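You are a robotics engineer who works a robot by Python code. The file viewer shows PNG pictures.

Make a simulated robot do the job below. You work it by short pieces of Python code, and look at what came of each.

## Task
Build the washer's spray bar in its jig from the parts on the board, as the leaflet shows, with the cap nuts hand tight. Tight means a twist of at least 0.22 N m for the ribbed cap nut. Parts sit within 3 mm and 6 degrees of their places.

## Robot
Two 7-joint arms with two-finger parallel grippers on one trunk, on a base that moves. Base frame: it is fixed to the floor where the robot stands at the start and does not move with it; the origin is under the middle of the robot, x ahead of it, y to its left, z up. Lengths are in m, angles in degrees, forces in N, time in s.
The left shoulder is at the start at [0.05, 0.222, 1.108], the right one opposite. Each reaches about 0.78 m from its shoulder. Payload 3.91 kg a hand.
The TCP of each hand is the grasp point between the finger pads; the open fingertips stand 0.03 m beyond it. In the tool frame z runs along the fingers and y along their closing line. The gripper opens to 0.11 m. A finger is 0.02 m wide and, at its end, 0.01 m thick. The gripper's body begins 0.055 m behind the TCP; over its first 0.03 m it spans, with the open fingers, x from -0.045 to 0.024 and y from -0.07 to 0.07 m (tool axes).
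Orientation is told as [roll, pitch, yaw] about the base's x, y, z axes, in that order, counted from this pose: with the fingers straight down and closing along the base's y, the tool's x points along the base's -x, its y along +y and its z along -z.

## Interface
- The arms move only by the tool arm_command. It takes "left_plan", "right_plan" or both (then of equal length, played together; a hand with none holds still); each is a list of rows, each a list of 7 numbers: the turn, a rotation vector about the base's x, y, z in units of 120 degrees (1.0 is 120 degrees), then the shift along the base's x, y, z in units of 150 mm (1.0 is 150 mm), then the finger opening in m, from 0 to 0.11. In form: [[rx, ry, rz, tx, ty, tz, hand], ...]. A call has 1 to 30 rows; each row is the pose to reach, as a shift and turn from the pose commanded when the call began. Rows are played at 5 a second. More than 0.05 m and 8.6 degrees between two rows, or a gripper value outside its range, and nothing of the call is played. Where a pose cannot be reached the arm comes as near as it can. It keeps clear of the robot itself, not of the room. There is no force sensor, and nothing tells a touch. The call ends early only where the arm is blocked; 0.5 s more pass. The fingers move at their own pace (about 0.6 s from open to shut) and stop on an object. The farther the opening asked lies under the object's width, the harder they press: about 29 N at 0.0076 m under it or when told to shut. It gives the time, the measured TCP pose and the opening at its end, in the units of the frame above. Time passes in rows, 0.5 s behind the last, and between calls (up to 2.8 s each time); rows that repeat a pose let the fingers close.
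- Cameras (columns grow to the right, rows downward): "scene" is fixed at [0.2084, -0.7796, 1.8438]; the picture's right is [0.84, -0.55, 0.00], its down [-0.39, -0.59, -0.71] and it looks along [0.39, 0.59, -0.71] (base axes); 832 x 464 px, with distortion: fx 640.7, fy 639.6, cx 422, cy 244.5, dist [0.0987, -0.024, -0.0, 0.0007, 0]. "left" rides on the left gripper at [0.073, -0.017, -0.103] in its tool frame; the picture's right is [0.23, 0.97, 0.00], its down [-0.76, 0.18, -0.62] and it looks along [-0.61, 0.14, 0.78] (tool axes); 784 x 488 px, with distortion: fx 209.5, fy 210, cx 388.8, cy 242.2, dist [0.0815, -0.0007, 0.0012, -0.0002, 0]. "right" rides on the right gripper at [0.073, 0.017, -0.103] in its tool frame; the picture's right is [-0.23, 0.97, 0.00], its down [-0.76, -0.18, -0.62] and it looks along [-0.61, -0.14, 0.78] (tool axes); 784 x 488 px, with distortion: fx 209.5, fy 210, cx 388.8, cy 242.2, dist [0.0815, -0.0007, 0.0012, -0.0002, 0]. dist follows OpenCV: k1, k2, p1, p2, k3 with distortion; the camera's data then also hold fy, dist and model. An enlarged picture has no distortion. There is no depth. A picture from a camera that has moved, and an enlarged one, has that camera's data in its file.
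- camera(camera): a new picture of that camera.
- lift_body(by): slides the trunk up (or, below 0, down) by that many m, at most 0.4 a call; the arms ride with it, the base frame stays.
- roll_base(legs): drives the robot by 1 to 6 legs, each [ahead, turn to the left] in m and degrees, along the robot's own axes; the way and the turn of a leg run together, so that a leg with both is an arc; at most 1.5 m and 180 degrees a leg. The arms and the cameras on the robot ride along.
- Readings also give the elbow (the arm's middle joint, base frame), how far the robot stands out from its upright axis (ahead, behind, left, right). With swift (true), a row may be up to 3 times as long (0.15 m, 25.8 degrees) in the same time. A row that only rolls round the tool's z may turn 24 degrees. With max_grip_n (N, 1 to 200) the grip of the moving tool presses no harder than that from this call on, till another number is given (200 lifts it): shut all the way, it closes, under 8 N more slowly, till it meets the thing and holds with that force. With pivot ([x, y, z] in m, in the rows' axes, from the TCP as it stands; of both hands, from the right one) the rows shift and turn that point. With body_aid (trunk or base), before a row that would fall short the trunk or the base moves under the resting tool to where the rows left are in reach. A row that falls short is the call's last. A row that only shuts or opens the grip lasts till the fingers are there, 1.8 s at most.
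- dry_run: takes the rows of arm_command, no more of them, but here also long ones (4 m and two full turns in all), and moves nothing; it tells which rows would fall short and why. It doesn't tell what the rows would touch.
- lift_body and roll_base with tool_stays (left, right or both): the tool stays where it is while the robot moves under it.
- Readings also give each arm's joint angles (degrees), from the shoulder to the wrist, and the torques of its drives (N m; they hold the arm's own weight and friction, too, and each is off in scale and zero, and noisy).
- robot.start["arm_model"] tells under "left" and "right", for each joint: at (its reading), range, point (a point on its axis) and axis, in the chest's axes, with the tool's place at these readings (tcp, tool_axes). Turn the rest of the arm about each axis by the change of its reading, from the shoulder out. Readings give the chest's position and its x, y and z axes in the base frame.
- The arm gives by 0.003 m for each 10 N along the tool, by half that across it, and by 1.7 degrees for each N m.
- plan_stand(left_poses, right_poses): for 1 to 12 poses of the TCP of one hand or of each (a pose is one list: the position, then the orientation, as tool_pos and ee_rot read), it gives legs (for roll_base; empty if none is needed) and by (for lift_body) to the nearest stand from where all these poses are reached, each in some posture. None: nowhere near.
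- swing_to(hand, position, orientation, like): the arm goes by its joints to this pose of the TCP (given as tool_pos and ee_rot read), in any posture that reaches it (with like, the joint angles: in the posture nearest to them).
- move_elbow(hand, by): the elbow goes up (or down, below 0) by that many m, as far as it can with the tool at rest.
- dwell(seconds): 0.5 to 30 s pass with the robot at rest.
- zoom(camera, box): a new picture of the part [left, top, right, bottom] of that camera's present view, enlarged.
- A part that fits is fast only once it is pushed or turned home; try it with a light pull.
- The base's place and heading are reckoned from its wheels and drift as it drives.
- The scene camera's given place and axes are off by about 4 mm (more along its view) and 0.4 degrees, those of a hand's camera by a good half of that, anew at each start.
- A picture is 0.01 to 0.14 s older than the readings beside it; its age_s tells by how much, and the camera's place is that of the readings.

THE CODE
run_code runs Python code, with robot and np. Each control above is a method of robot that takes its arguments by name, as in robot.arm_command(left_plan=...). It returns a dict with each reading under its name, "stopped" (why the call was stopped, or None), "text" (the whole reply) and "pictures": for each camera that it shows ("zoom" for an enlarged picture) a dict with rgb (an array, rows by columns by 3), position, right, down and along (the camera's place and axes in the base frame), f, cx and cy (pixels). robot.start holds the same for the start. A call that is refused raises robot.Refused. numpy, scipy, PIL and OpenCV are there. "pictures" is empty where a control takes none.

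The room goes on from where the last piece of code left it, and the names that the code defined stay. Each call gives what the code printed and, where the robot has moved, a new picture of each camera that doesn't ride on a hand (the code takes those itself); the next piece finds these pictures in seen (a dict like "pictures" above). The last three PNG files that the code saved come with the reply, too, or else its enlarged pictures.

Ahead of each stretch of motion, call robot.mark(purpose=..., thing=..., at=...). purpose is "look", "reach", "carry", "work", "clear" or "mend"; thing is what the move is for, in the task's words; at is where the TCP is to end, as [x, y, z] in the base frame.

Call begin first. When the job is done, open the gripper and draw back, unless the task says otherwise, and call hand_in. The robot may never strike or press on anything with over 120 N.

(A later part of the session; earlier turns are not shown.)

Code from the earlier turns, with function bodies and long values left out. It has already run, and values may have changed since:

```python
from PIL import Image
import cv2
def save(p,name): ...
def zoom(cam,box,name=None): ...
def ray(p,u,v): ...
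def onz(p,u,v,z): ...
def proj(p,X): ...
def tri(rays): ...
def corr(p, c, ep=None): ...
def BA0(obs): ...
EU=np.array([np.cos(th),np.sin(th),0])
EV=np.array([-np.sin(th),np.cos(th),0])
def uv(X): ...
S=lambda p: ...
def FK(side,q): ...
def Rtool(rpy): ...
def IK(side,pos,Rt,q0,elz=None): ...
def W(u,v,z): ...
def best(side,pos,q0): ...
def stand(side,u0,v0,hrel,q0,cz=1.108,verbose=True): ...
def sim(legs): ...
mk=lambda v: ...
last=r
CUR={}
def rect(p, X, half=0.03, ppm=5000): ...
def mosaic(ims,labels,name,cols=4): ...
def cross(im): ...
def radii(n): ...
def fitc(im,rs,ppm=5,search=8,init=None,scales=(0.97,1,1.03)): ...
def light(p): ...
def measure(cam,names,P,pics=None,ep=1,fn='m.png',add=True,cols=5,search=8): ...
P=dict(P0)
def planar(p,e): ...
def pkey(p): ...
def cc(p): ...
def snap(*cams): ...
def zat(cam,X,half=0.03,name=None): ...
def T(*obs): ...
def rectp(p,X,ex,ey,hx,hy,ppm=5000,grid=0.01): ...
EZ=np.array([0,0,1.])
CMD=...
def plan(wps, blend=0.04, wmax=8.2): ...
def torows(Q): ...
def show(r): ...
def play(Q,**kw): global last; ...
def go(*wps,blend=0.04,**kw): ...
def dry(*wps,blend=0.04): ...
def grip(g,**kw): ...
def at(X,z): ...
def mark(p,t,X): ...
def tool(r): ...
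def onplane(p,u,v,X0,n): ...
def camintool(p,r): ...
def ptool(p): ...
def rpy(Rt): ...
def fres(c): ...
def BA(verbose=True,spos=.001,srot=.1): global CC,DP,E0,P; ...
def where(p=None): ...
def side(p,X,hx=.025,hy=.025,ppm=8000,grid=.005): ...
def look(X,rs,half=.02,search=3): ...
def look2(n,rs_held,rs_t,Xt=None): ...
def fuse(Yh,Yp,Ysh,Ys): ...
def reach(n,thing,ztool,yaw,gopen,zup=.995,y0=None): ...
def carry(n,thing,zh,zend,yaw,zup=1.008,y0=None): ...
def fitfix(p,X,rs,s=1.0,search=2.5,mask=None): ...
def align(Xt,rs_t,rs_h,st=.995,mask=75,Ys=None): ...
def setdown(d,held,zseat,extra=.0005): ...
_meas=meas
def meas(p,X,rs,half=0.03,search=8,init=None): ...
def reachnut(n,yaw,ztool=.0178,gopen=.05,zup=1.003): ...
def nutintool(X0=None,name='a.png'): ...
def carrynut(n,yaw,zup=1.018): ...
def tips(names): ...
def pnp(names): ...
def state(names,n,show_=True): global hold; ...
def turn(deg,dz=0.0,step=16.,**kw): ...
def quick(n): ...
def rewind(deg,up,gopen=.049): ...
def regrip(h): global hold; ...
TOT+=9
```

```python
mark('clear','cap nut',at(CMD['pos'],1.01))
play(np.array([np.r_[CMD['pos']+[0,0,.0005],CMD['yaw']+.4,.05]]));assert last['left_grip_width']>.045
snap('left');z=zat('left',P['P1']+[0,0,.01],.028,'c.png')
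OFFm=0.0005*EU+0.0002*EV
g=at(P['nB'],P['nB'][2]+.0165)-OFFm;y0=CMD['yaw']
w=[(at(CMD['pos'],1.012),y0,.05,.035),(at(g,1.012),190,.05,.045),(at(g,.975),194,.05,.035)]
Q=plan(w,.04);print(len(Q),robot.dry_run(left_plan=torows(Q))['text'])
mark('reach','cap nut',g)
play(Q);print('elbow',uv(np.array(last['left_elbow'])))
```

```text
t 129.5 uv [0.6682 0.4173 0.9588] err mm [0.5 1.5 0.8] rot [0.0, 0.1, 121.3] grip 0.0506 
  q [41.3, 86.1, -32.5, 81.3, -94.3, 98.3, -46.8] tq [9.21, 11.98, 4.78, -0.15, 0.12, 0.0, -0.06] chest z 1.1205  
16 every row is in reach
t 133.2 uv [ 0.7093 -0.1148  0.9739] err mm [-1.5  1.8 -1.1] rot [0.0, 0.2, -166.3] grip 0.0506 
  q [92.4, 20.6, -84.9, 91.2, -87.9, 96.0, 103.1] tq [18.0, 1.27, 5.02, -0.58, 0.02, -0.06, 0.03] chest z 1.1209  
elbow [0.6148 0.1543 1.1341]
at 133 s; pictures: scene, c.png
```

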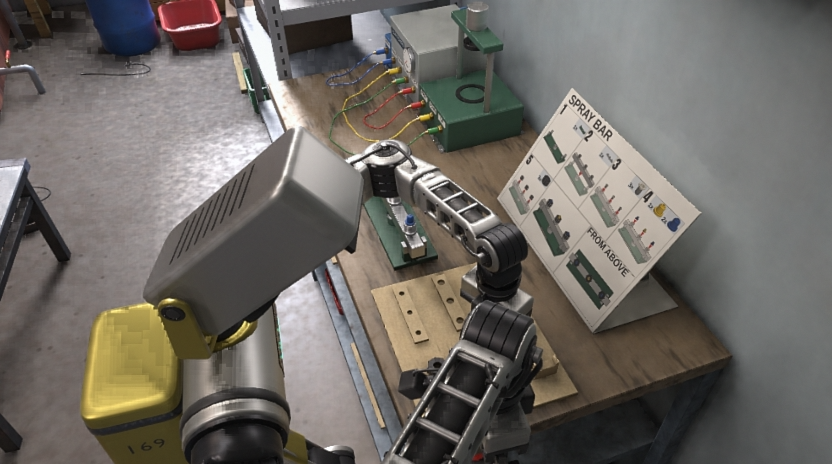

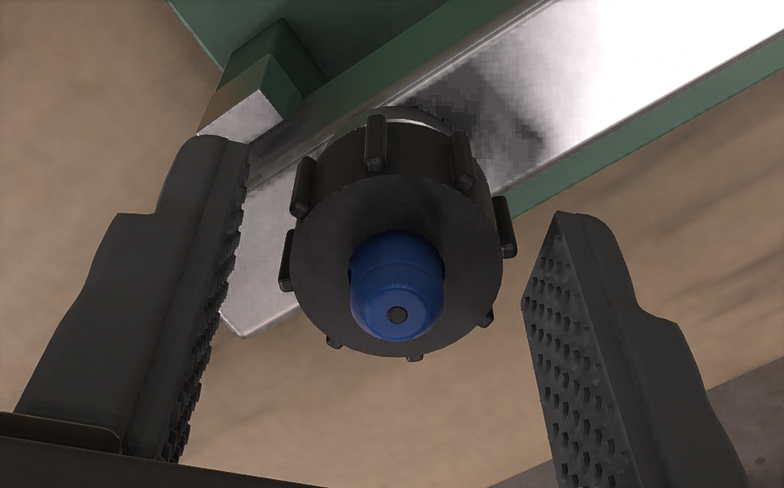

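```python
go((g+[0,0,.026],194,.05,.035),(g,194,.05,.009),blend=.01)
h,tp,Rt=nutintool(np.array([0,0,.016]));print('elbow',uv(np.array(last['left_elbow'])))
```

```text
t 134.6 uv [ 0.71   -0.1144  0.8837] err mm [-0.9  2.1  0.1] rot [-0.1, 0.2, -166.4] grip 0.0506 
  q [83.7, 20.7, -90.5, 90.9, -96.1, 87.5, 102.6] tq [17.87, 0.76, 4.94, 0.17, 0.03, -0.11, 0.03] chest z 1.1209  
nut in tool [-0.28 -0.37 15.89] scale 1.002 rpy [  -0.09    0.2  -166.21]
elbow [0.6166 0.1543 1.089 ]
at 135 s; pictures: scene, a.png, m.png
```

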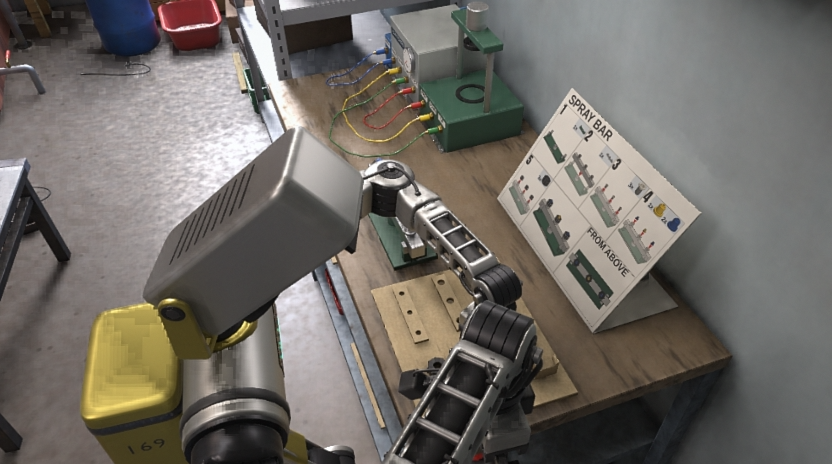

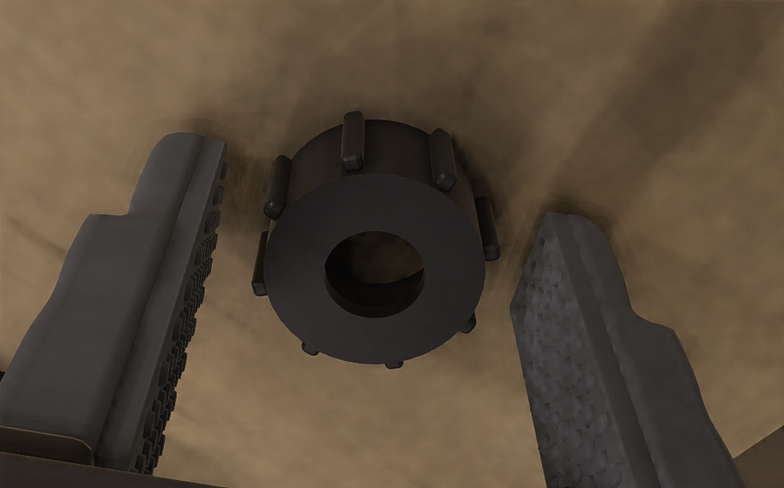

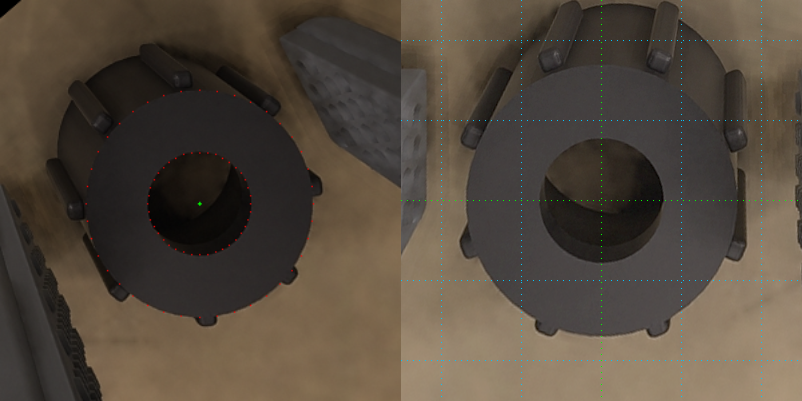

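```python
grip(.025)
hold,tp,Rt=nutintool(h);assert .035<last['left_grip_width']<.038
P['N1']=W(.6683,.4146,.954)
OFFm=0.0008*EU-0.0003*EV
Q=carrynut('P2',310);play(Q)
hold,tp,Rt=nutintool();save(CUR['left'],'left.png');where()
sh,ims=pnp(['N1','N3']);nut=tp+sh+Rt@hold;print('nut top',uv(nut),'off port',np.round(uv(nut-P['P2'])*1000,1))
mosaic([cv2.resize(i,(300,300)) for i in ims],['N1','N3'],'m.png',2)
snap('scene');zs=zat('scene',P['P2']+[0,0,.03],.04);Image.fromarray(side(zs,at(P['P2'],.955),.03,.05,10000)).save('b.png')
```

```text
t 135.6 uv [ 0.7101 -0.1144  0.8837] err mm [-0.8  2.2  0.1] rot [-0.1, 0.3, -166.1] grip 0.0366 
  q [83.7, 20.7, -90.5, 90.9, -96.1, 87.5, 103.0] tq [18.08, 0.2, 5.14, -0.19, 0.13, 0.03, -0.03] chest z 1.1209  
nut in tool [-0.38  0.03 16.04] scale 1.000 rpy [  -0.11    0.33 -165.84]
19 rows every row is in reach
t 139.7 uv [0.671  0.3145 0.998 ] err mm [ 0.4 -1.1 -0. ] rot [0.2, -0.2, -50.2] grip 0.0366 
  q [90.1, 84.9, -77.4, 98.4, -88.2, 102.3, 162.1] tq [9.29, 1.34, 4.69, -0.22, 0.14, -0.01, 0.01] chest z 1.1209  
nut in tool [-0.26 -0.01 15.74] scale 1.004 rpy [  0.19  -0.17 -50.07]
tool (map) [0.6712 0.3139 0.9985] [  0.1852  -0.175  -50.0735] minus cmd mm [ 0.6 -1.7  0.4] cmd yaw 310.0
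camera shift mm [ 0.5 -0.4 -1.2] [0.2 0.2]
nut top [0.672  0.3133 0.9815] off port [ 0.3 -1.8 48.2]
at 140 s; pictures: scene, left.png, m.png, b.png
```

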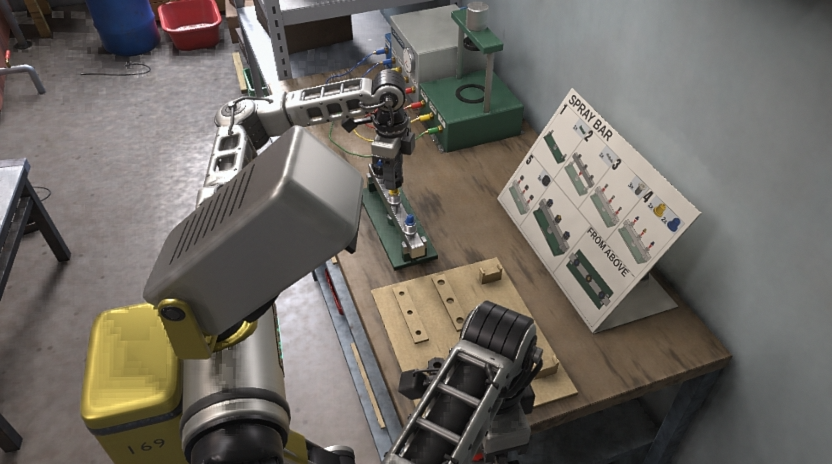

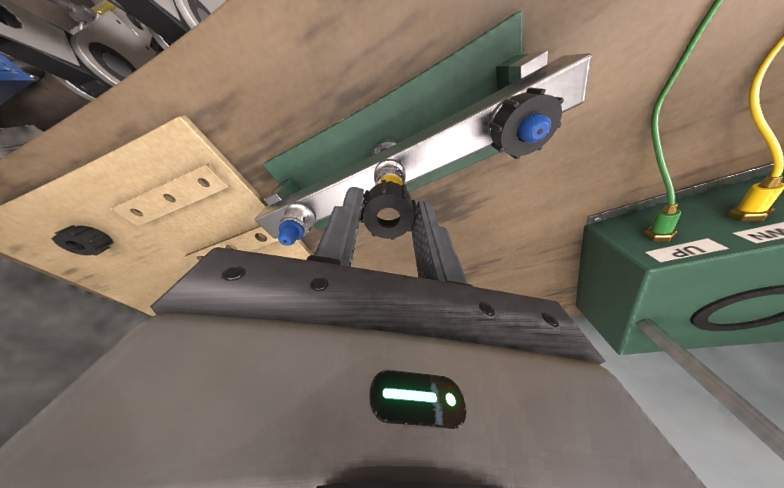

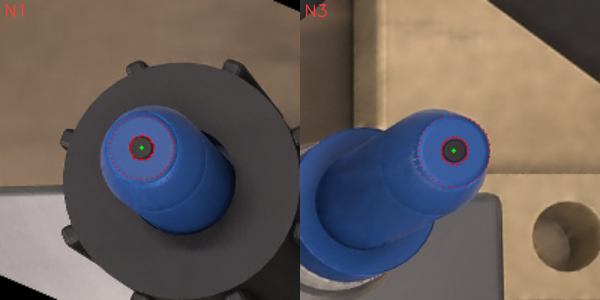

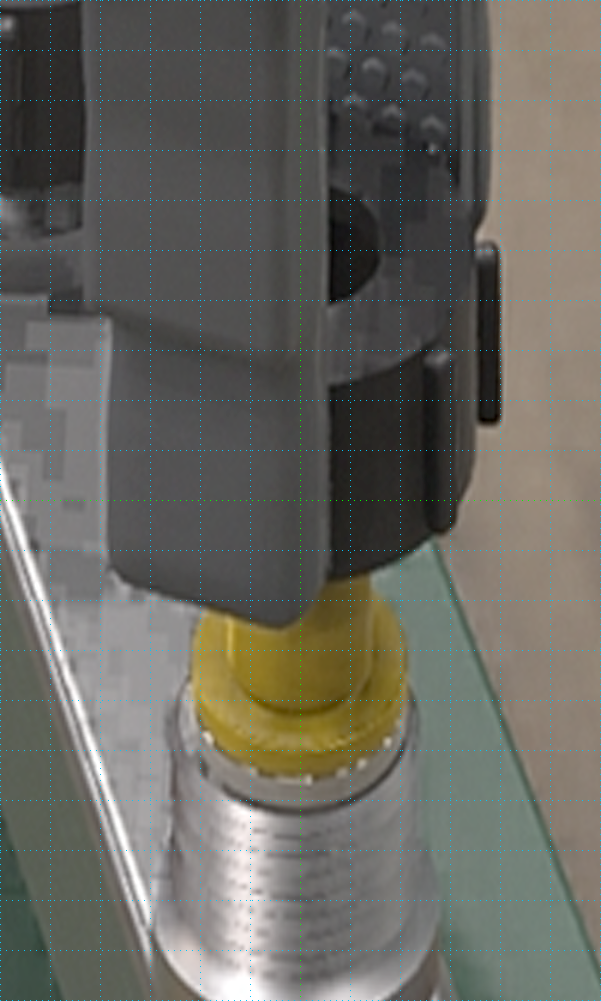

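```python
d=P['P2']-nut;d[2]=0;c=CMD['pos']+.85*d;g=CMD['g'];y=CMD['yaw'];ZC=nut[2]-CMD['pos'][2]
go((c-[0,0,.006],y,g,.006),(c-[0,0,.022],y,g,.006),(at(c,.9462-ZC),y,g,.004),blend=.002)
hold,tp,Rt=nutintool();save(CUR['left'],'left.png')
try:
    sh,ims=pnp(['N1','N3']);nut=tp+sh+Rt@hold;print('nut top',uv(nut),'off port',np.round(uv(nut-P['P2'])*1000,1),'press mm',(nut[2]-CMD['pos'][2]-ZC)*1000)
except Exception as e: print(e)
quick('')
```

```text
t 141.7 uv [0.6697 0.3164 0.9645] err mm [-0.6 -0.7  1.8] rot [-0.1, -0.2, -50.2] grip 0.0363 
  q [86.1, 86.0, -79.6, 98.8, -89.1, 96.4, 161.2] tq [8.66, 2.32, 4.49, -2.2, -0.58, -0.11, -0.04] chest z 1.1211  
nut in tool [-0.46 -0.04 15.96] scale 0.999 rpy [ -0.07  -0.05 -50.25]
camera shift mm [ 2.5  0.7 -1.3] [0.86 0.86]
nut top [0.6733 0.316  0.9466] off port [ 1.6  0.9 13.3] press mm 0.40097703771946325
nut in tool [-0.63  0.   16.24] nozzle stands out 6.1 mm cam z 0.9638 yaw read -50.2 cmd -50.0
at 142 s; pictures: scene, left.png, a.png, m.png
```

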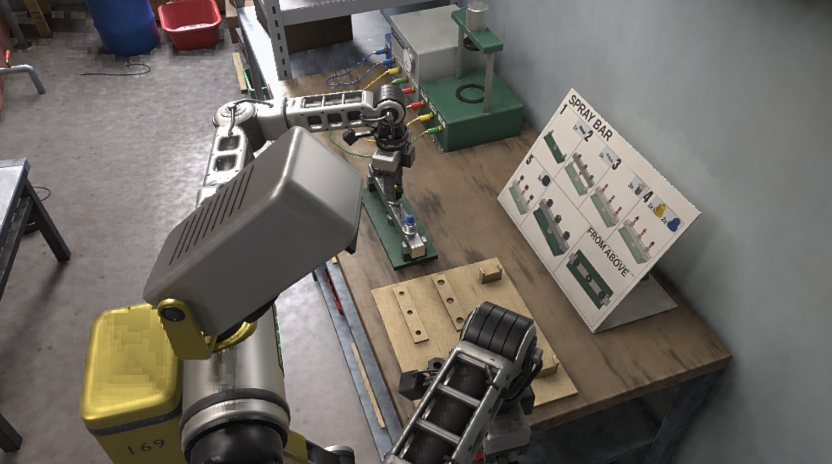

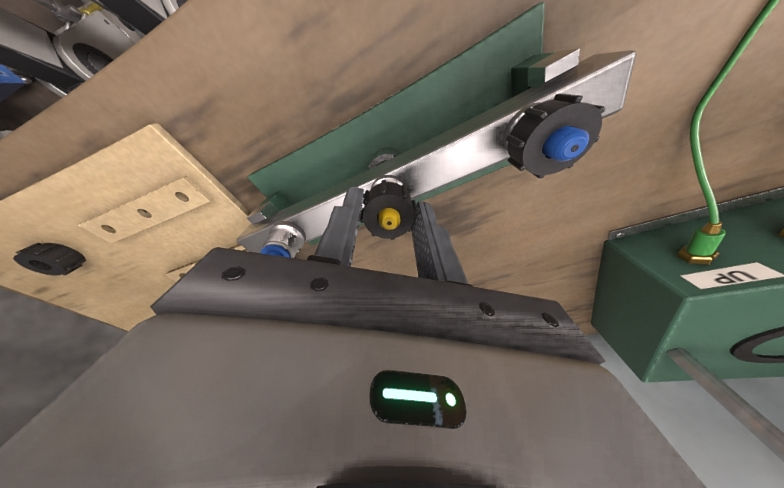

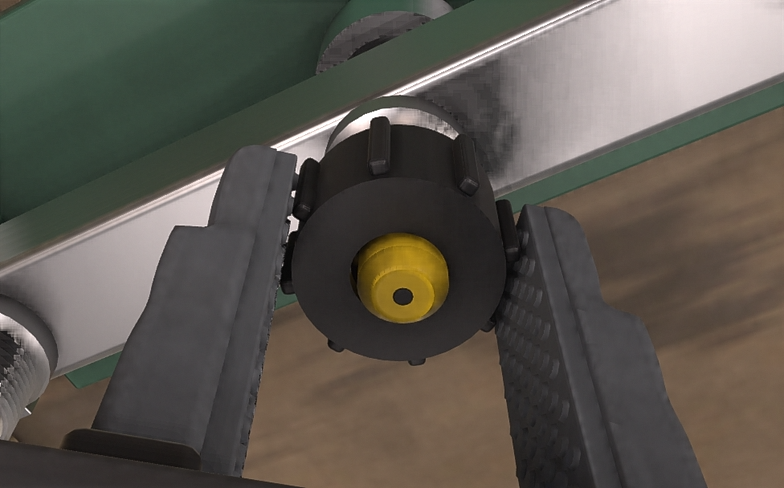

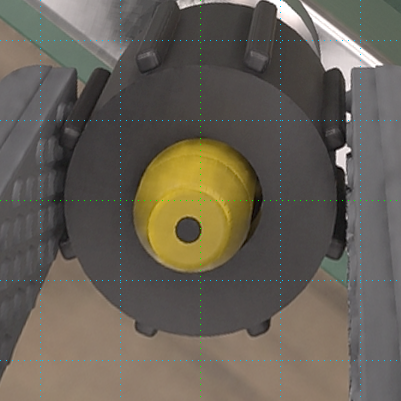

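```python
def turn(deg,dz=0.0,step=16.,shift=np.zeros(3),**kw):
    y0=CMD['yaw'];h=np.array([hold[0],hold[1],0]);ax=CMD['pos']+Rtool([0,0,y0])@h
    N=max(1,int(np.ceil(abs(deg)/step)));Q=[]
    for k in range(1,N+1):
        y=y0-deg*k/N;Q.append(np.r_[ax-Rtool([0,0,y])@h-[0,0,dz*k/N]+shift*min(1,k/3),y,CMD['g']])
    return play(np.array(Q),**kw)
mark('work','cap nut',CMD['pos']-[0,0,.006])
turn(326,.0017,step=20,shift=-.0005*EV-np.array([0,0,.0006]));TOT=326;quick('')
```

```text
t 145.5 uv [0.6706 0.3158 0.9626] err mm [ 0.3 -0.6  2.2] rot [-0.1, 0.0, -16.0] grip 0.0366 
  q [73.0, 85.8, -66.9, 99.0, -90.0, 96.1, -164.5] tq [7.34, 5.1, 4.35, -2.12, -0.68, 0.03, -0.04] chest z 1.1258  
nut in tool [-0.61 -0.06 16.08] nozzle stands out 8.3 mm cam z 0.963 yaw read -16.0 cmd -16.0
at 146 s; pictures: scene, a.png, m.png
```

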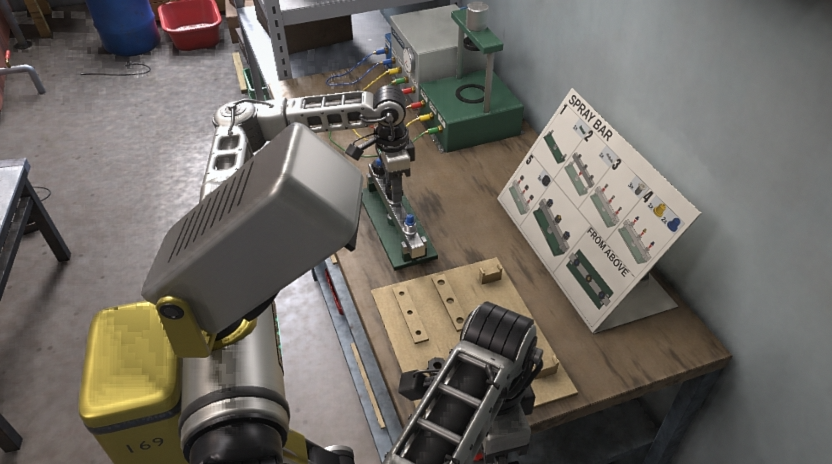

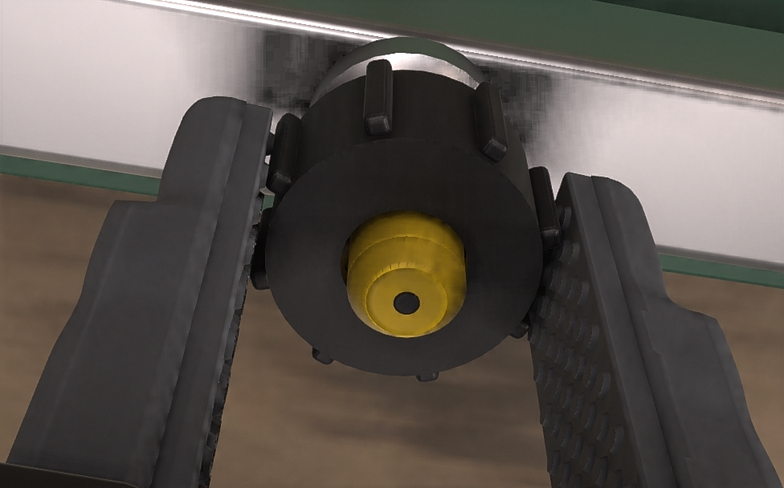

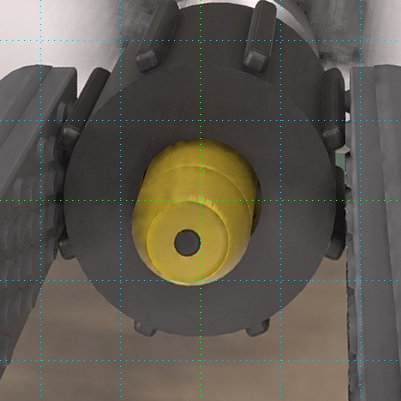

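```python
rewind(315,.0018)
h,tp,Rt=nutintool();hold=h;regrip(h)
turn(315,.00175+.0004,step=20);TOT+=315;print('TOT',TOT);quick('')
```

```text
t 146.4 uv [0.6701 0.3194 0.9614] err mm [-0.1  3.  -0.8] rot [-0.1, 0.0, -16.0] grip 0.0483 
  q [72.9, 85.8, -66.9, 98.7, -90.1, 96.1, -164.8] tq [8.91, 5.33, 4.96, -0.62, 0.24, -0.07, -0.01] chest z 1.1262  
t 149.7 uv [0.6691 0.3191 0.9624] err mm [-1.5  2.7  0.2] rot [-0.1, -0.2, -60.8] grip 0.0483 
  q [63.0, 85.8, -57.2, 99.0, -90.7, 96.0, 150.5] tq [8.99, 6.92, 5.61, -0.17, 0.23, 0.1, -0.04] chest z 1.1299  
nut in tool [-1.79 -0.65 15.38] scale 1.006 rpy [ -0.18  -0.19 -60.69]
t 150.4 uv [0.6706 0.3154 0.964 ] err mm [-0.7  0.5  1.8] rot [0.3, -0.2, -61.0] grip 0.0368 
  q [63.1, 85.5, -57.0, 99.5, -91.1, 96.3, 150.8] tq [8.63, 6.07, 5.0, -0.48, 0.09, 0.11, -0.12] chest z 1.1298  
nut in tool [-0.21  0.07 16.31] nozzle stands out 7.7 mm cam z 0.9623 yaw read -61.0 cmd -61.0
t 154.0 uv [0.67   0.316  0.9619] err mm [-1.3  1.2  1.8] rot [0.1, -0.3, -16.2] grip 0.0366 
  q [55.9, 85.2, -49.6, 99.6, -91.8, 96.5, -164.4] tq [7.92, 7.08, 4.12, -0.14, 0.09, -0.01, 0.12] chest z 1.1298  
TOT 641
nut in tool [-0.4   0.05 16.44] nozzle stands out 10.1 mm cam z 0.96 yaw read -16.2 cmd -16.0
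at 154 s; pictures: scene, a.png, m.png
```

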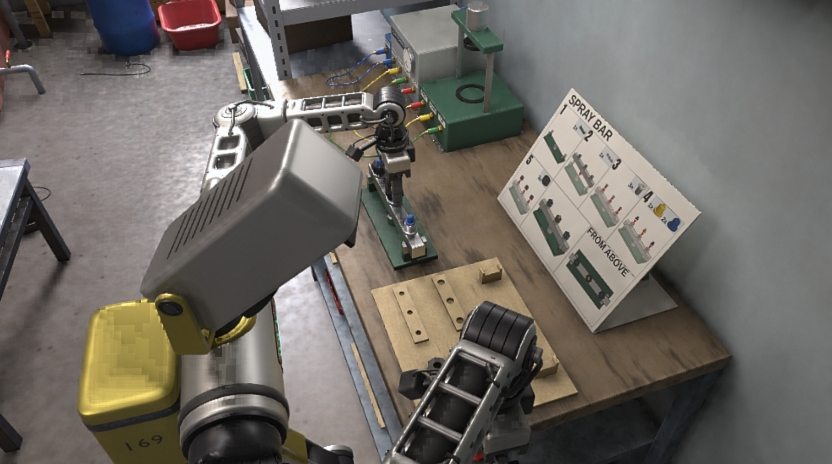

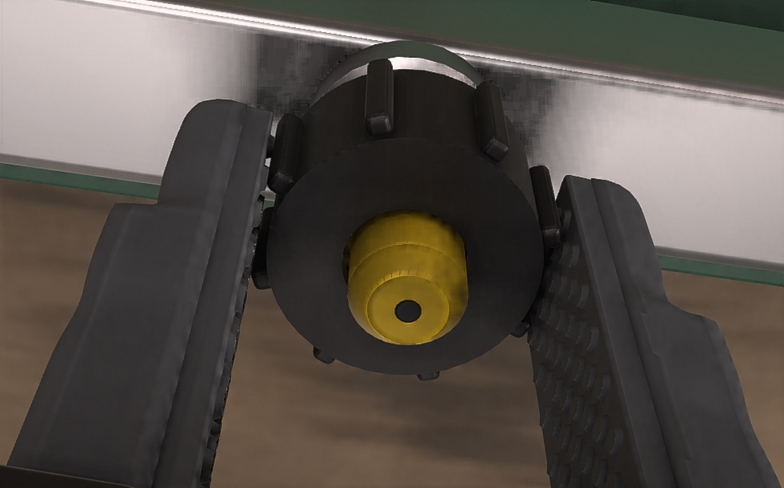

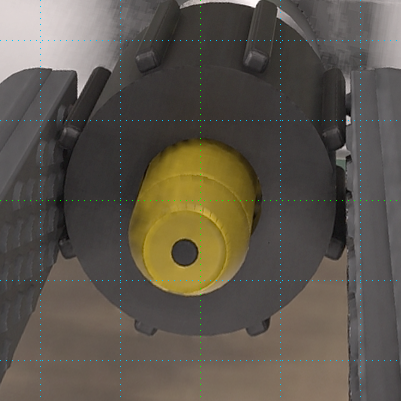

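```python
rewind(315,.0012)
h,tp,Rt=nutintool();hold=h;regrip(h)
for k,a in enumerate([195,120]):
    turn(a,a/360*.002+(.0004 if k==0 else 0),step=20);TOT+=a;print('TOT',TOT);quick('')
    if last['left_joint torques'][6]<-.2 or last['left_grip_width']>.0372: break
```

```text
t 154.7 uv [0.6702 0.3161 0.9616] err mm [-1.1  1.3  0.3] rot [0.0, -0.3, -16.3] grip 0.0484 
  q [56.0, 85.2, -49.5, 99.6, -91.8, 96.7, -164.4] tq [10.28, 7.82, 5.38, -0.26, 0.13, -0.01, 0.04] chest z 1.1298  
t 158.0 uv [0.6706 0.3162 0.9611] err mm [-0.9  1.3 -0.2] rot [0.0, 0.1, -60.8] grip 0.0484 
  q [49.8, 84.3, -42.5, 99.2, -92.5, 98.0, 150.9] tq [8.82, 9.15, 5.13, -0.44, 0.2, -0.02, 0.06] chest z 1.1298  
nut in tool [ 0.2  -0.02 16.5 ] scale 0.999 rpy [ -0.05   0.06 -60.71]
t 158.9 uv [0.669  0.3177 0.9608] err mm [-2.4  2.8 -0.5] rot [0.0, 0.1, -61.0] grip 0.0366 
  q [49.7, 84.5, -42.6, 99.2, -92.4, 97.8, 150.6] tq [9.56, 9.19, 4.8, -0.28, 0.22, 0.09, -0.05] chest z 1.1298  
nut in tool [-0.83  0.08 16.33] nozzle stands out 9.6 mm cam z 0.9614 yaw read -61.0 cmd -61.0
t 161.4 uv [0.672  0.3151 0.959 ] err mm [-0.4  1.4 -0.8] rot [-0.2, 0.0, 103.9] grip 0.0366 
  q [47.6, 84.1, -40.4, 99.5, -92.8, 97.9, -44.1] tq [9.05, 8.61, 4.77, 0.69, 0.59, 0.01, -0.09] chest z 1.1298  
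TOT 836
nut in tool [-0.81 -0.01 16.25] nozzle stands out 10.2 mm cam z 0.9599 yaw read 103.9 cmd 104.0
t 162.9 uv [0.6704 0.3135 0.9589] err mm [-0.7 -0.8 -0.2] rot [-0.1, 0.3, -16.1] grip 0.0366 
  q [46.7, 83.7, -39.3, 99.1, -92.9, 98.4, -164.3] tq [10.45, 8.11, 5.19, 0.16, 0.19, -0.46, -0.09] chest z 1.1298  
TOT 956
nut in tool [-1.11  0.11 16.63] nozzle stands out 11.9 mm cam z 0.9578 yaw read -16.1 cmd -16.0
at 163 s; pictures: scene, a.png, m.png
```

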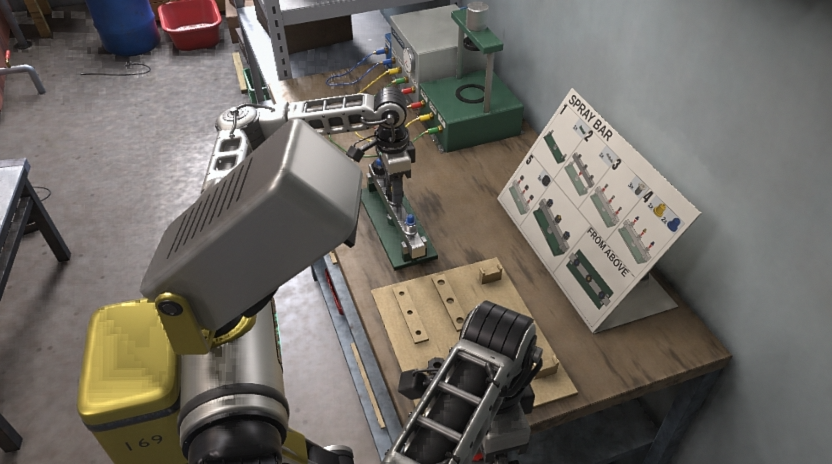

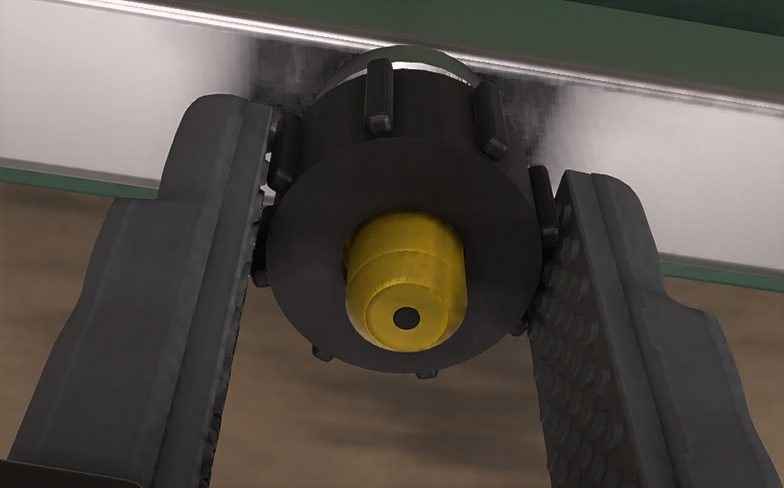

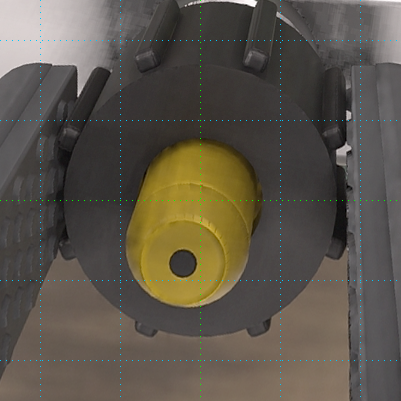

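```python
rewind(270,.0005)
h,tp,Rt=nutintool();hold=h;regrip(h)
def lag(): return (last['left_ee_rot'][2]-CMD['yaw']+180)%360-180
def tighten(first,maxdeg):
    global TOT
    a=first;done=0
    while done+a<=maxdeg:
        turn(a,a/360*.002+(.0003 if done==0 else 0));TOT+=a;done+=a
        t=-last['left_joint torques'][6];e=(t+(lag()+.12)/1.7)/2
        print('TOT',TOT,'torque',t,'lag %.2f'%lag(),'estimate %.2f'%e);quick('')
        if e>.37 or last['left_grip_width']>.0374: break
        a=32 if e<.17 else (20 if e<.28 else 12)
tighten(96,260)
```

```text
t 163.5 uv [0.6709 0.3141 0.9583] err mm [-0.2 -0.3 -1.3] rot [-0.2, -0.2, -16.2] grip 0.0485 
  q [46.5, 84.0, -39.3, 99.5, -92.7, 97.7, -164.2] tq [8.76, 10.23, 5.2, -0.29, 0.18, -0.07, 0.09] chest z 1.1298  
t 166.5 uv [0.6707 0.3147 0.9597] err mm [-1.2  0.3  0.1] rot [0.1, -0.1, -105.9] grip 0.0485 
  q [42.7, 83.4, -34.9, 99.4, -93.4, 98.5, 106.0] tq [9.6, 10.83, 5.16, 0.12, 0.23, 0.03, 0.06] chest z 1.1298  
nut in tool [ 0.54 -0.62 16.5 ] scale 0.999 rpy [   0.14   -0.24 -105.73]
t 167.4 uv [0.6701 0.3146 0.9598] err mm [-1.4 -0.3  0.2] rot [0.1, -0.1, -106.0] grip 0.0364 
  q [42.7, 83.6, -34.9, 99.4, -93.3, 98.6, 105.6] tq [8.85, 10.67, 5.25, -0.01, 0.13, 0.0, 0.07] chest z 1.1298  
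nut in tool [ 0.23  0.11 16.77] nozzle stands out 10.6 mm cam z 0.9595 yaw read -106.0 cmd -106.0
t 169.1 uv [0.6699 0.3151 0.9593] err mm [-1.5 -0.1  0.5] rot [0.1, -0.3, 157.8] grip 0.0364 
  q [42.5, 83.3, -34.6, 99.0, -93.5, 98.9, 9.4] tq [8.22, 11.13, 4.88, -0.63, -0.25, -0.24, -0.14] chest z 1.1298  
TOT 1052 torque 0.14 lag -0.20 estimate 0.05
nut in tool [ 0.16  0.15 16.87] nozzle stands out 10.5 mm cam z 0.9585 yaw read 157.8 cmd 158.0
t 169.8 uv [0.6707 0.3158 0.96  ] err mm [-0.8  0.5  1.4] rot [0.0, -0.2, 126.2] grip 0.0364 
  q [42.5, 83.1, -34.5, 99.0, -93.7, 99.1, -22.2] tq [9.36, 9.08, 4.41, -0.37, -0.07, -0.36, -0.23] chest z 1.1298  
TOT 1084 torque 0.23 lag 0.20 estimate 0.21
nut in tool [ 0.13  0.06 16.87] nozzle stands out 10.8 mm cam z 0.9585 yaw read 126.2 cmd 126.0
t 170.6 uv [0.6708 0.3157 0.9599] err mm [-0.8  0.4  1.4] rot [0.2, -0.1, 106.3] grip 0.0364 
  q [42.4, 83.2, -34.5, 99.0, -93.6, 99.0, -42.1] tq [8.57, 10.24, 4.42, -0.87, -0.28, -0.06, -0.42] chest z 1.1298  
TOT 1104 torque 0.42 lag 0.30 estimate 0.33
nut in tool [-0.11  0.14 16.96] nozzle stands out 11.2 mm cam z 0.9583 yaw read 106.3 cmd 106.0
t 171.2 uv [0.6708 0.3158 0.9598] err mm [-0.9  0.5  1.4] rot [0.1, 0.0, 94.7] grip 0.0366 
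  q [42.4, 83.2, -34.5, 99.0, -93.6, 99.0, -53.8] tq [8.09, 10.38, 4.74, -0.69, -0.26, -0.21, -0.53] chest z 1.1298  
TOT 1116 torque 0.53 lag 0.70 estimate 0.51
nut in tool [ 0.01  0.09 16.71] nozzle stands out 11.4 mm cam z 0.9584 yaw read 94.7 cmd 94.0
at 171 s; pictures: scene, a.png, m.png
```

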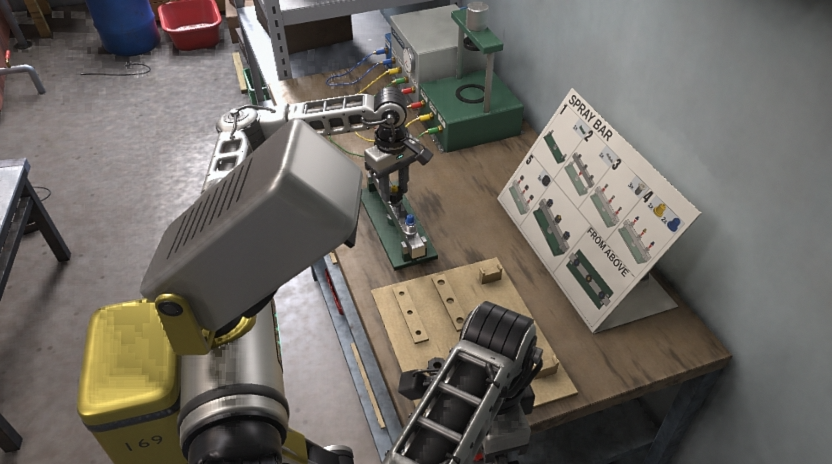

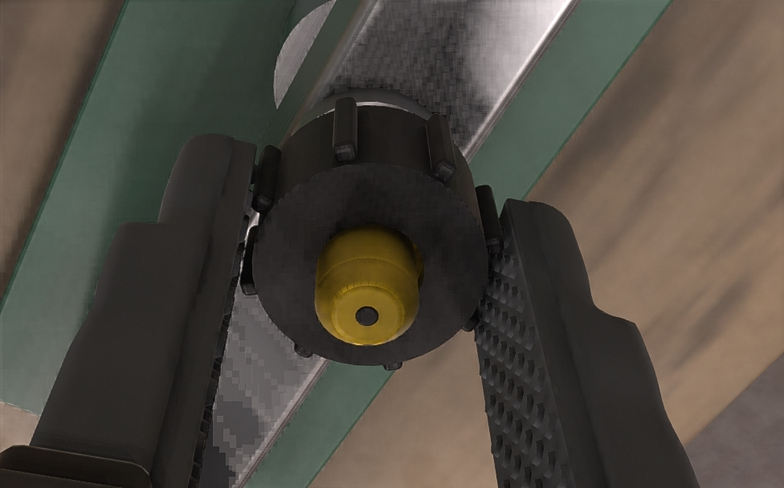

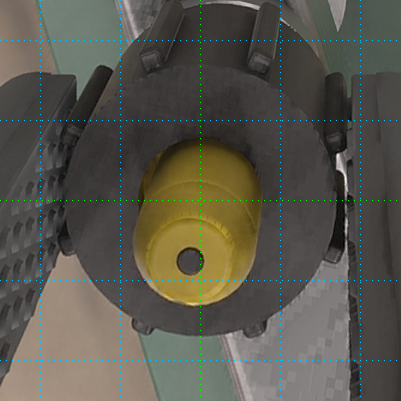

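```python
mark('clear','cap nut',at(CMD['pos'],1.01))
play(np.array([np.r_[CMD['pos']+[0,0,.0008],CMD['yaw']+.5,.05]]));assert last['left_grip_width']>.045
OFFm=0.0005*EU+0.0002*EV
g=at(P['nA'],P['nA'][2]+.0165)-OFFm;y0=CMD['yaw']
w=[(at(CMD['pos'],1.012),y0,.05,.035),(at(g,1.012),176,.05,.045),(at(g,.975),182.6,.05,.035)]
Q=plan(w,.04);print(len(Q),robot.dry_run(left_plan=torows(Q))['text'])
mark('reach','cap nut',g)
play(Q);el=uv(np.array(last['left_elbow']));print('elbow',el)
assert el[2]>1.11
go((g+[0,0,.026],182.6,.05,.035),(g,182.6,.05,.009),blend=.01)
h,tp,Rt=nutintool(np.array([0,0,.016]));print('elbow',uv(np.array(last['left_elbow'])))
```

```text
t 171.8 uv [0.6704 0.3177 0.9599] err mm [-1.2  2.3  0.7] rot [0.2, -0.1, 94.4] grip 0.0498 
  q [42.4, 83.2, -34.5, 98.8, -93.6, 99.0, -54.2] tq [9.58, 10.82, 4.93, -0.04, 0.14, -0.05, -0.04] chest z 1.1298  
14 every row is in reach
t 175.1 uv [ 0.622  -0.0881  0.9782] err mm [-0.9  1.9  3.2] rot [0.1, -0.3, -177.4] grip 0.0498 
  q [74.9, 25.2, -66.0, 115.0, -95.3, 111.2, 107.1] tq [15.94, 0.85, 4.28, 0.43, 0.14, 0.1, -0.08] chest z 1.1292  
elbow [0.6053 0.1835 1.0624]
Traceback (most recent call last):
  File "code85", line 10, in <module>
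    assert el[2]>1.11
           ^^^^^^^^^^
AssertionError
at 175 s; pictures: scene
```

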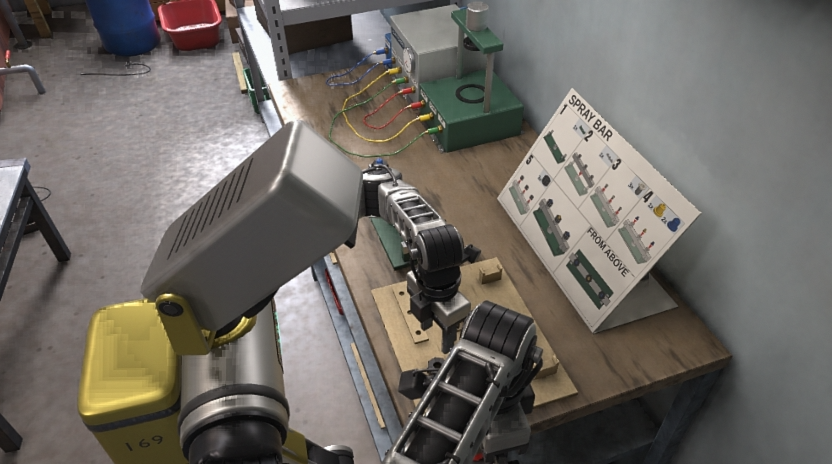

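```python
r=robot.move_elbow(hand='left',by=0.07);last=r;show(r);el=uv(np.array(r['left_elbow']));print('elbow',el)
assert el[2]>1.11
go((g+[0,0,.026],182.6,.05,.035),(g,182.6,.05,.009),blend=.01)
h,tp,Rt=nutintool(np.array([0,0,.016]));print('elbow',uv(np.array(last['left_elbow'])));save(CUR['left'],'left.png')
```

```text
t 176.1 uv [ 0.622  -0.0883  0.9781] err mm [-0.9  1.7  3.1] rot [-0.1, -0.2, -177.5] grip 0.0498 
  q [88.8, 28.8, -81.2, 115.0, -87.3, 97.9, 107.4] tq [15.24, 1.07, 5.12, -0.52, 0.15, 0.06, -0.02] chest z 1.1302  
elbow [0.6036 0.1994 1.1274]
t 177.7 uv [ 0.6216 -0.0883  0.884 ] err mm [-1.3  1.7  0.4] rot [-0.1, -0.2, -177.5] grip 0.0498 
  q [82.2, 29.0, -92.3, 114.1, -98.5, 87.3, 106.4] tq [15.27, 0.37, 4.39, -0.01, 0.1, -0.03, 0.01] chest z 1.1276  
nut in tool [-0.14 -0.03 15.64] scale 1.004 rpy [  -0.04   -0.13 -177.39]
elbow [0.6056 0.1989 1.0871]
at 178 s; pictures: scene, a.png, m.png, left.png
```

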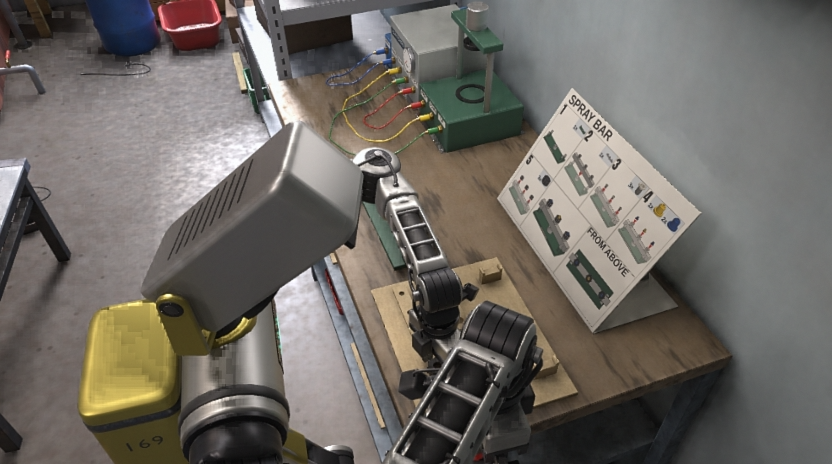

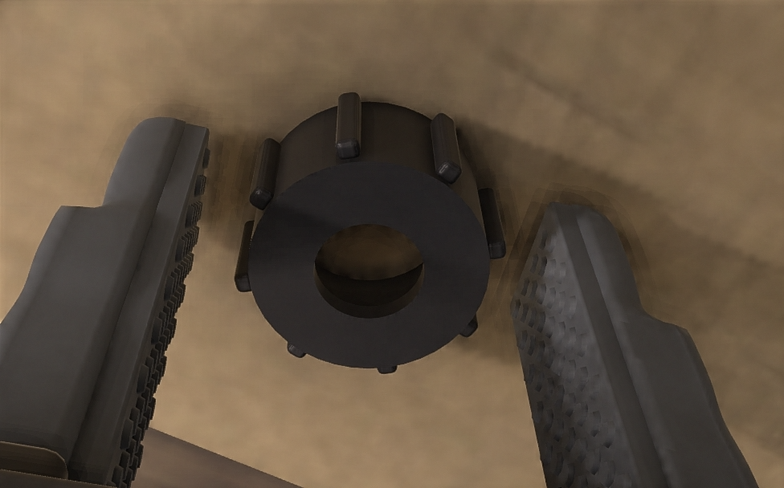

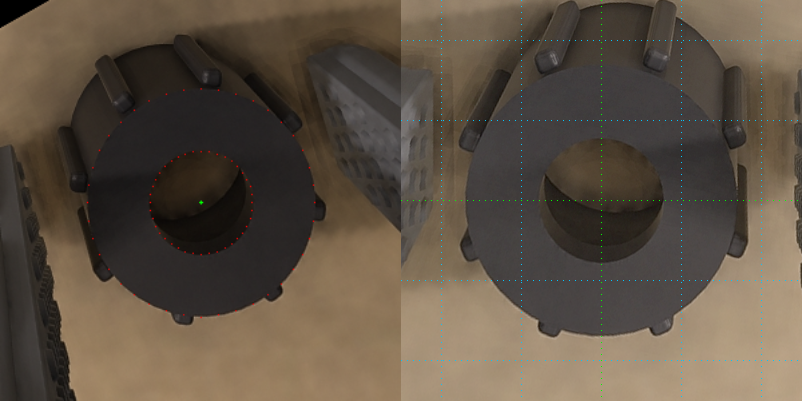

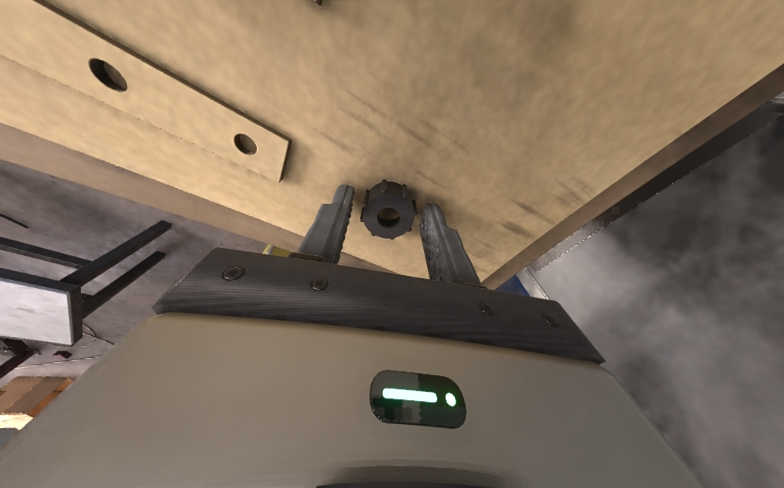

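```python
grip(.025)
hold,tp,Rt=nutintool(h);assert .035<last['left_grip_width']<.038
OFFm=0.0003*EU+0.0002*EV
Q=carrynut('P3',290);play(Q)
hold,tp,Rt=nutintool();save(CUR['left'],'left.png');where()
snap('scene');zs=zat('scene',P['P3']+[0,0,.03],.04);Image.fromarray(side(zs,at(P['P3'],.955),.03,.05,10000)).save('b.png')
zt=zat('left',P['P3'],.02,'a.png')
```

```text
t 179.1 uv [ 0.6216 -0.0884  0.8838] err mm [-1.3  1.6  0.2] rot [-0.1, -0.2, -177.5] grip 0.0365 
  q [82.2, 29.0, -92.3, 114.0, -98.5, 87.2, 106.4] tq [15.37, 0.48, 4.9, 0.29, 0.11, -0.02, -0.01] chest z 1.1276  
nut in tool [-0.13  0.05 15.44] scale 1.003 rpy [  -0.04   -0.12 -177.38]
18 rows every row is in reach
t 183.0 uv [0.6745 0.2168 0.9988] err mm [0.4 1.7 1.4] rot [0.0, -0.2, -70.1] grip 0.0365 
  q [90.2, 77.1, -79.4, 109.1, -86.3, 99.9, 160.7] tq [10.61, 0.69, 4.81, -1.04, 0.1, 0.01, -0.07] chest z 1.1334  
nut in tool [ 0.17  0.   15.01] scale 1.005 rpy [  0.1   -0.31 -70.27]
tool (map) [0.675  0.2147 1.    ] [  0.1006  -0.3094 -70.2695] minus cmd mm [ 0.9 -0.4  2.6] cmd yaw 290.0
at 183 s; pictures: scene, left.png, b.png, a.png
```

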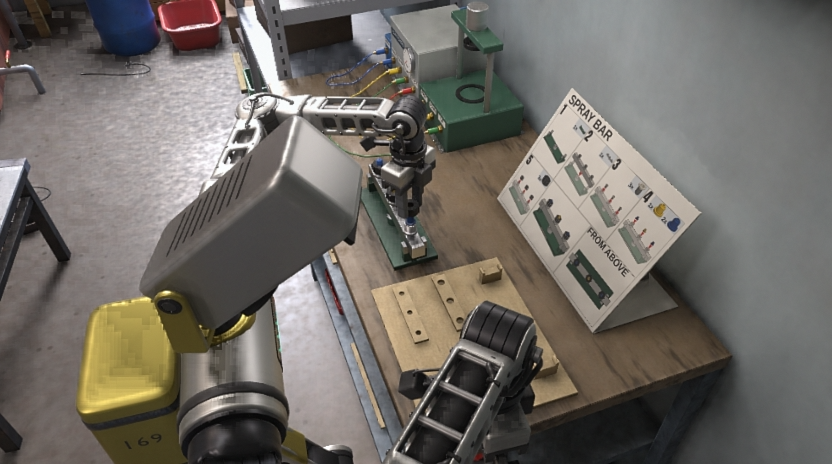

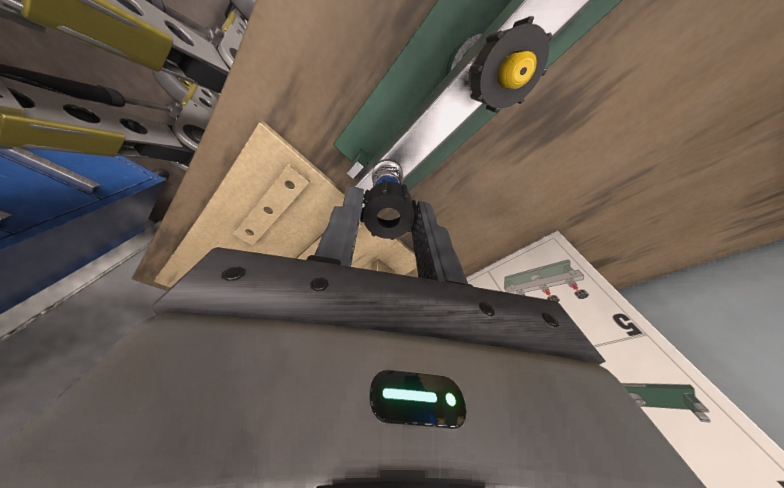

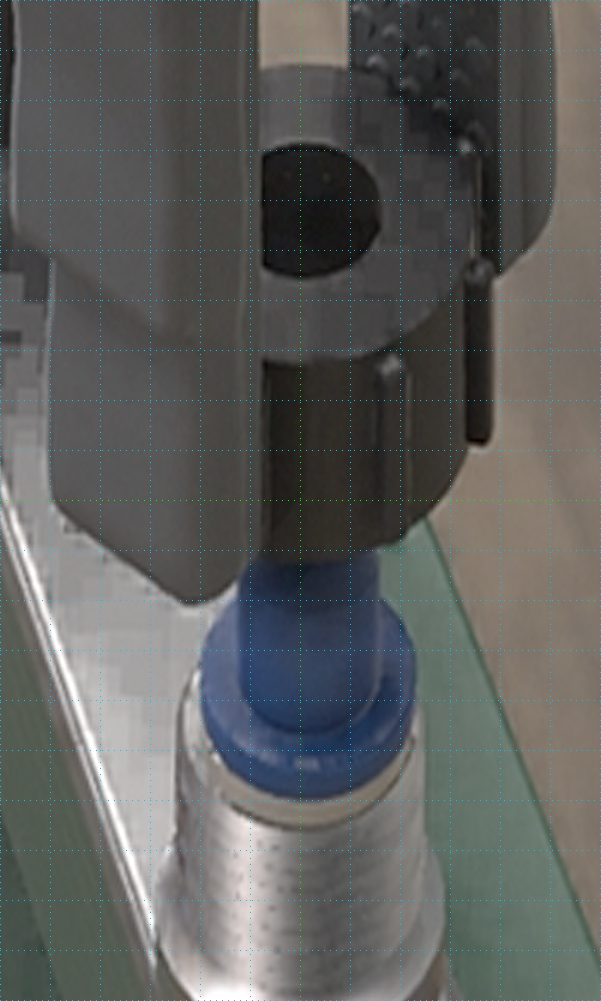

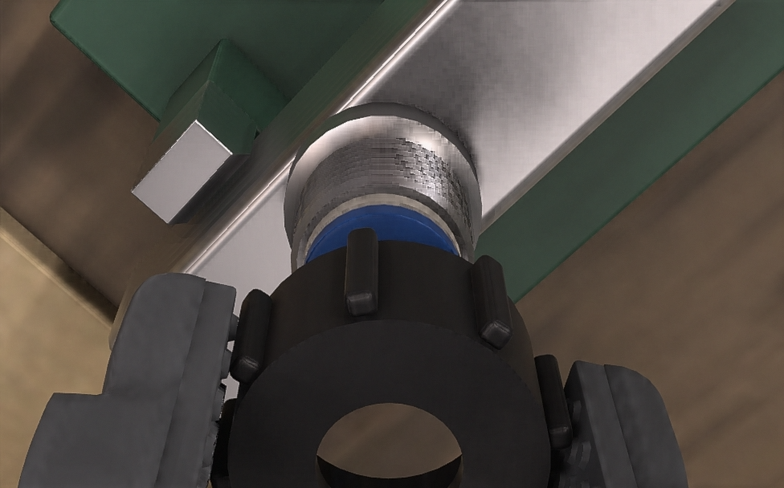

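```python
q=cc(CUR['left']);rel=tp+Rt@hold-q['position']
X2=at(P['P2'],.9423);z=zat('left',X2,.025);Y2,px,s,im1=_meas(z,X2,[17.0],.03,3);o,d1=ray(cc(z),*px);print('nut2 scale',s)
z=zat('left',P['N2'],.015);Yn,px,s,im2=_meas(z,P['N2'],[1.6,4.3],.03,3);o,d2=ray(cc(z),*px)
dd=P['P3']-cc(zs)['position'];dd[2]=0;dd/=np.linalg.norm(dd);ex=np.cross(dd,EZ)
Xs=at(P['P3'],.955)+ex*(304-300)/1e4+EZ*(500-210)/1e4;os_=cc(zs)['position'];ds=(Xs-os_)/np.linalg.norm(Xs-os_)
for nm,L,dl in(('nut2',X2,d1),('tip2',P['N2'],d2)):
    nut,e=tri([(os_,ds),(L+rel,dl)]);print(nm,uv(nut),np.round(uv(nut-P['P3'])*1000,1),np.round(np.array(e)*1000,2))
mosaic([im1,im2],['nut2','tip'],'m.png',2)
```

```text
nut2 scale 1.0060016231799904
nut2 [0.6751 0.216  0.9831] [ 0.6  0.8 49.8] [0.12 0.12]
tip2 [0.6754 0.2167 0.9825] [ 0.9  1.5 49.2] [0.04 0.04]
at 183 s; pictures: m.png
```

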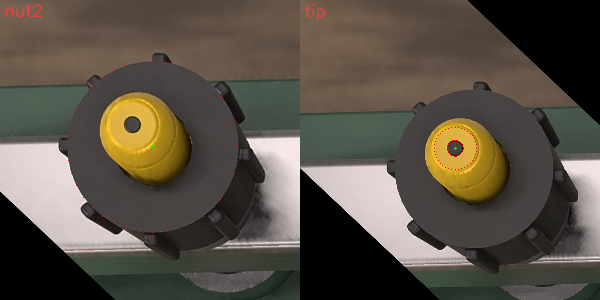

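```python
nut=W(.6751,.2161,.983)
d=P['P3']-nut;d[2]=0;c=CMD['pos']+d;g=CMD['g'];y=CMD['yaw'];ZC=nut[2]-CMD['pos'][2]
go((c-[0,0,.006],y,g,.006),(c-[0,0,.022],y,g,.006),(at(c,.946-ZC),y,g,.004),blend=.002)
hold=quick('')
```

```text
t 185.1 uv [0.675  0.2162 0.9636] err mm [1.5 2.  3.2] rot [0.0, -0.1, -70.2] grip 0.0365 
  q [85.8, 77.8, -81.3, 110.2, -89.2, 94.5, 160.7] tq [8.59, 0.07, 3.83, -0.34, 0.46, -0.15, 0.03] chest z 1.1335  
nut in tool [ 0.01  0.08 15.34] nozzle stands out 6.4 mm cam z 0.9638 yaw read -70.2 cmd -70.0
at 185 s; pictures: scene, a.png, m.png
```

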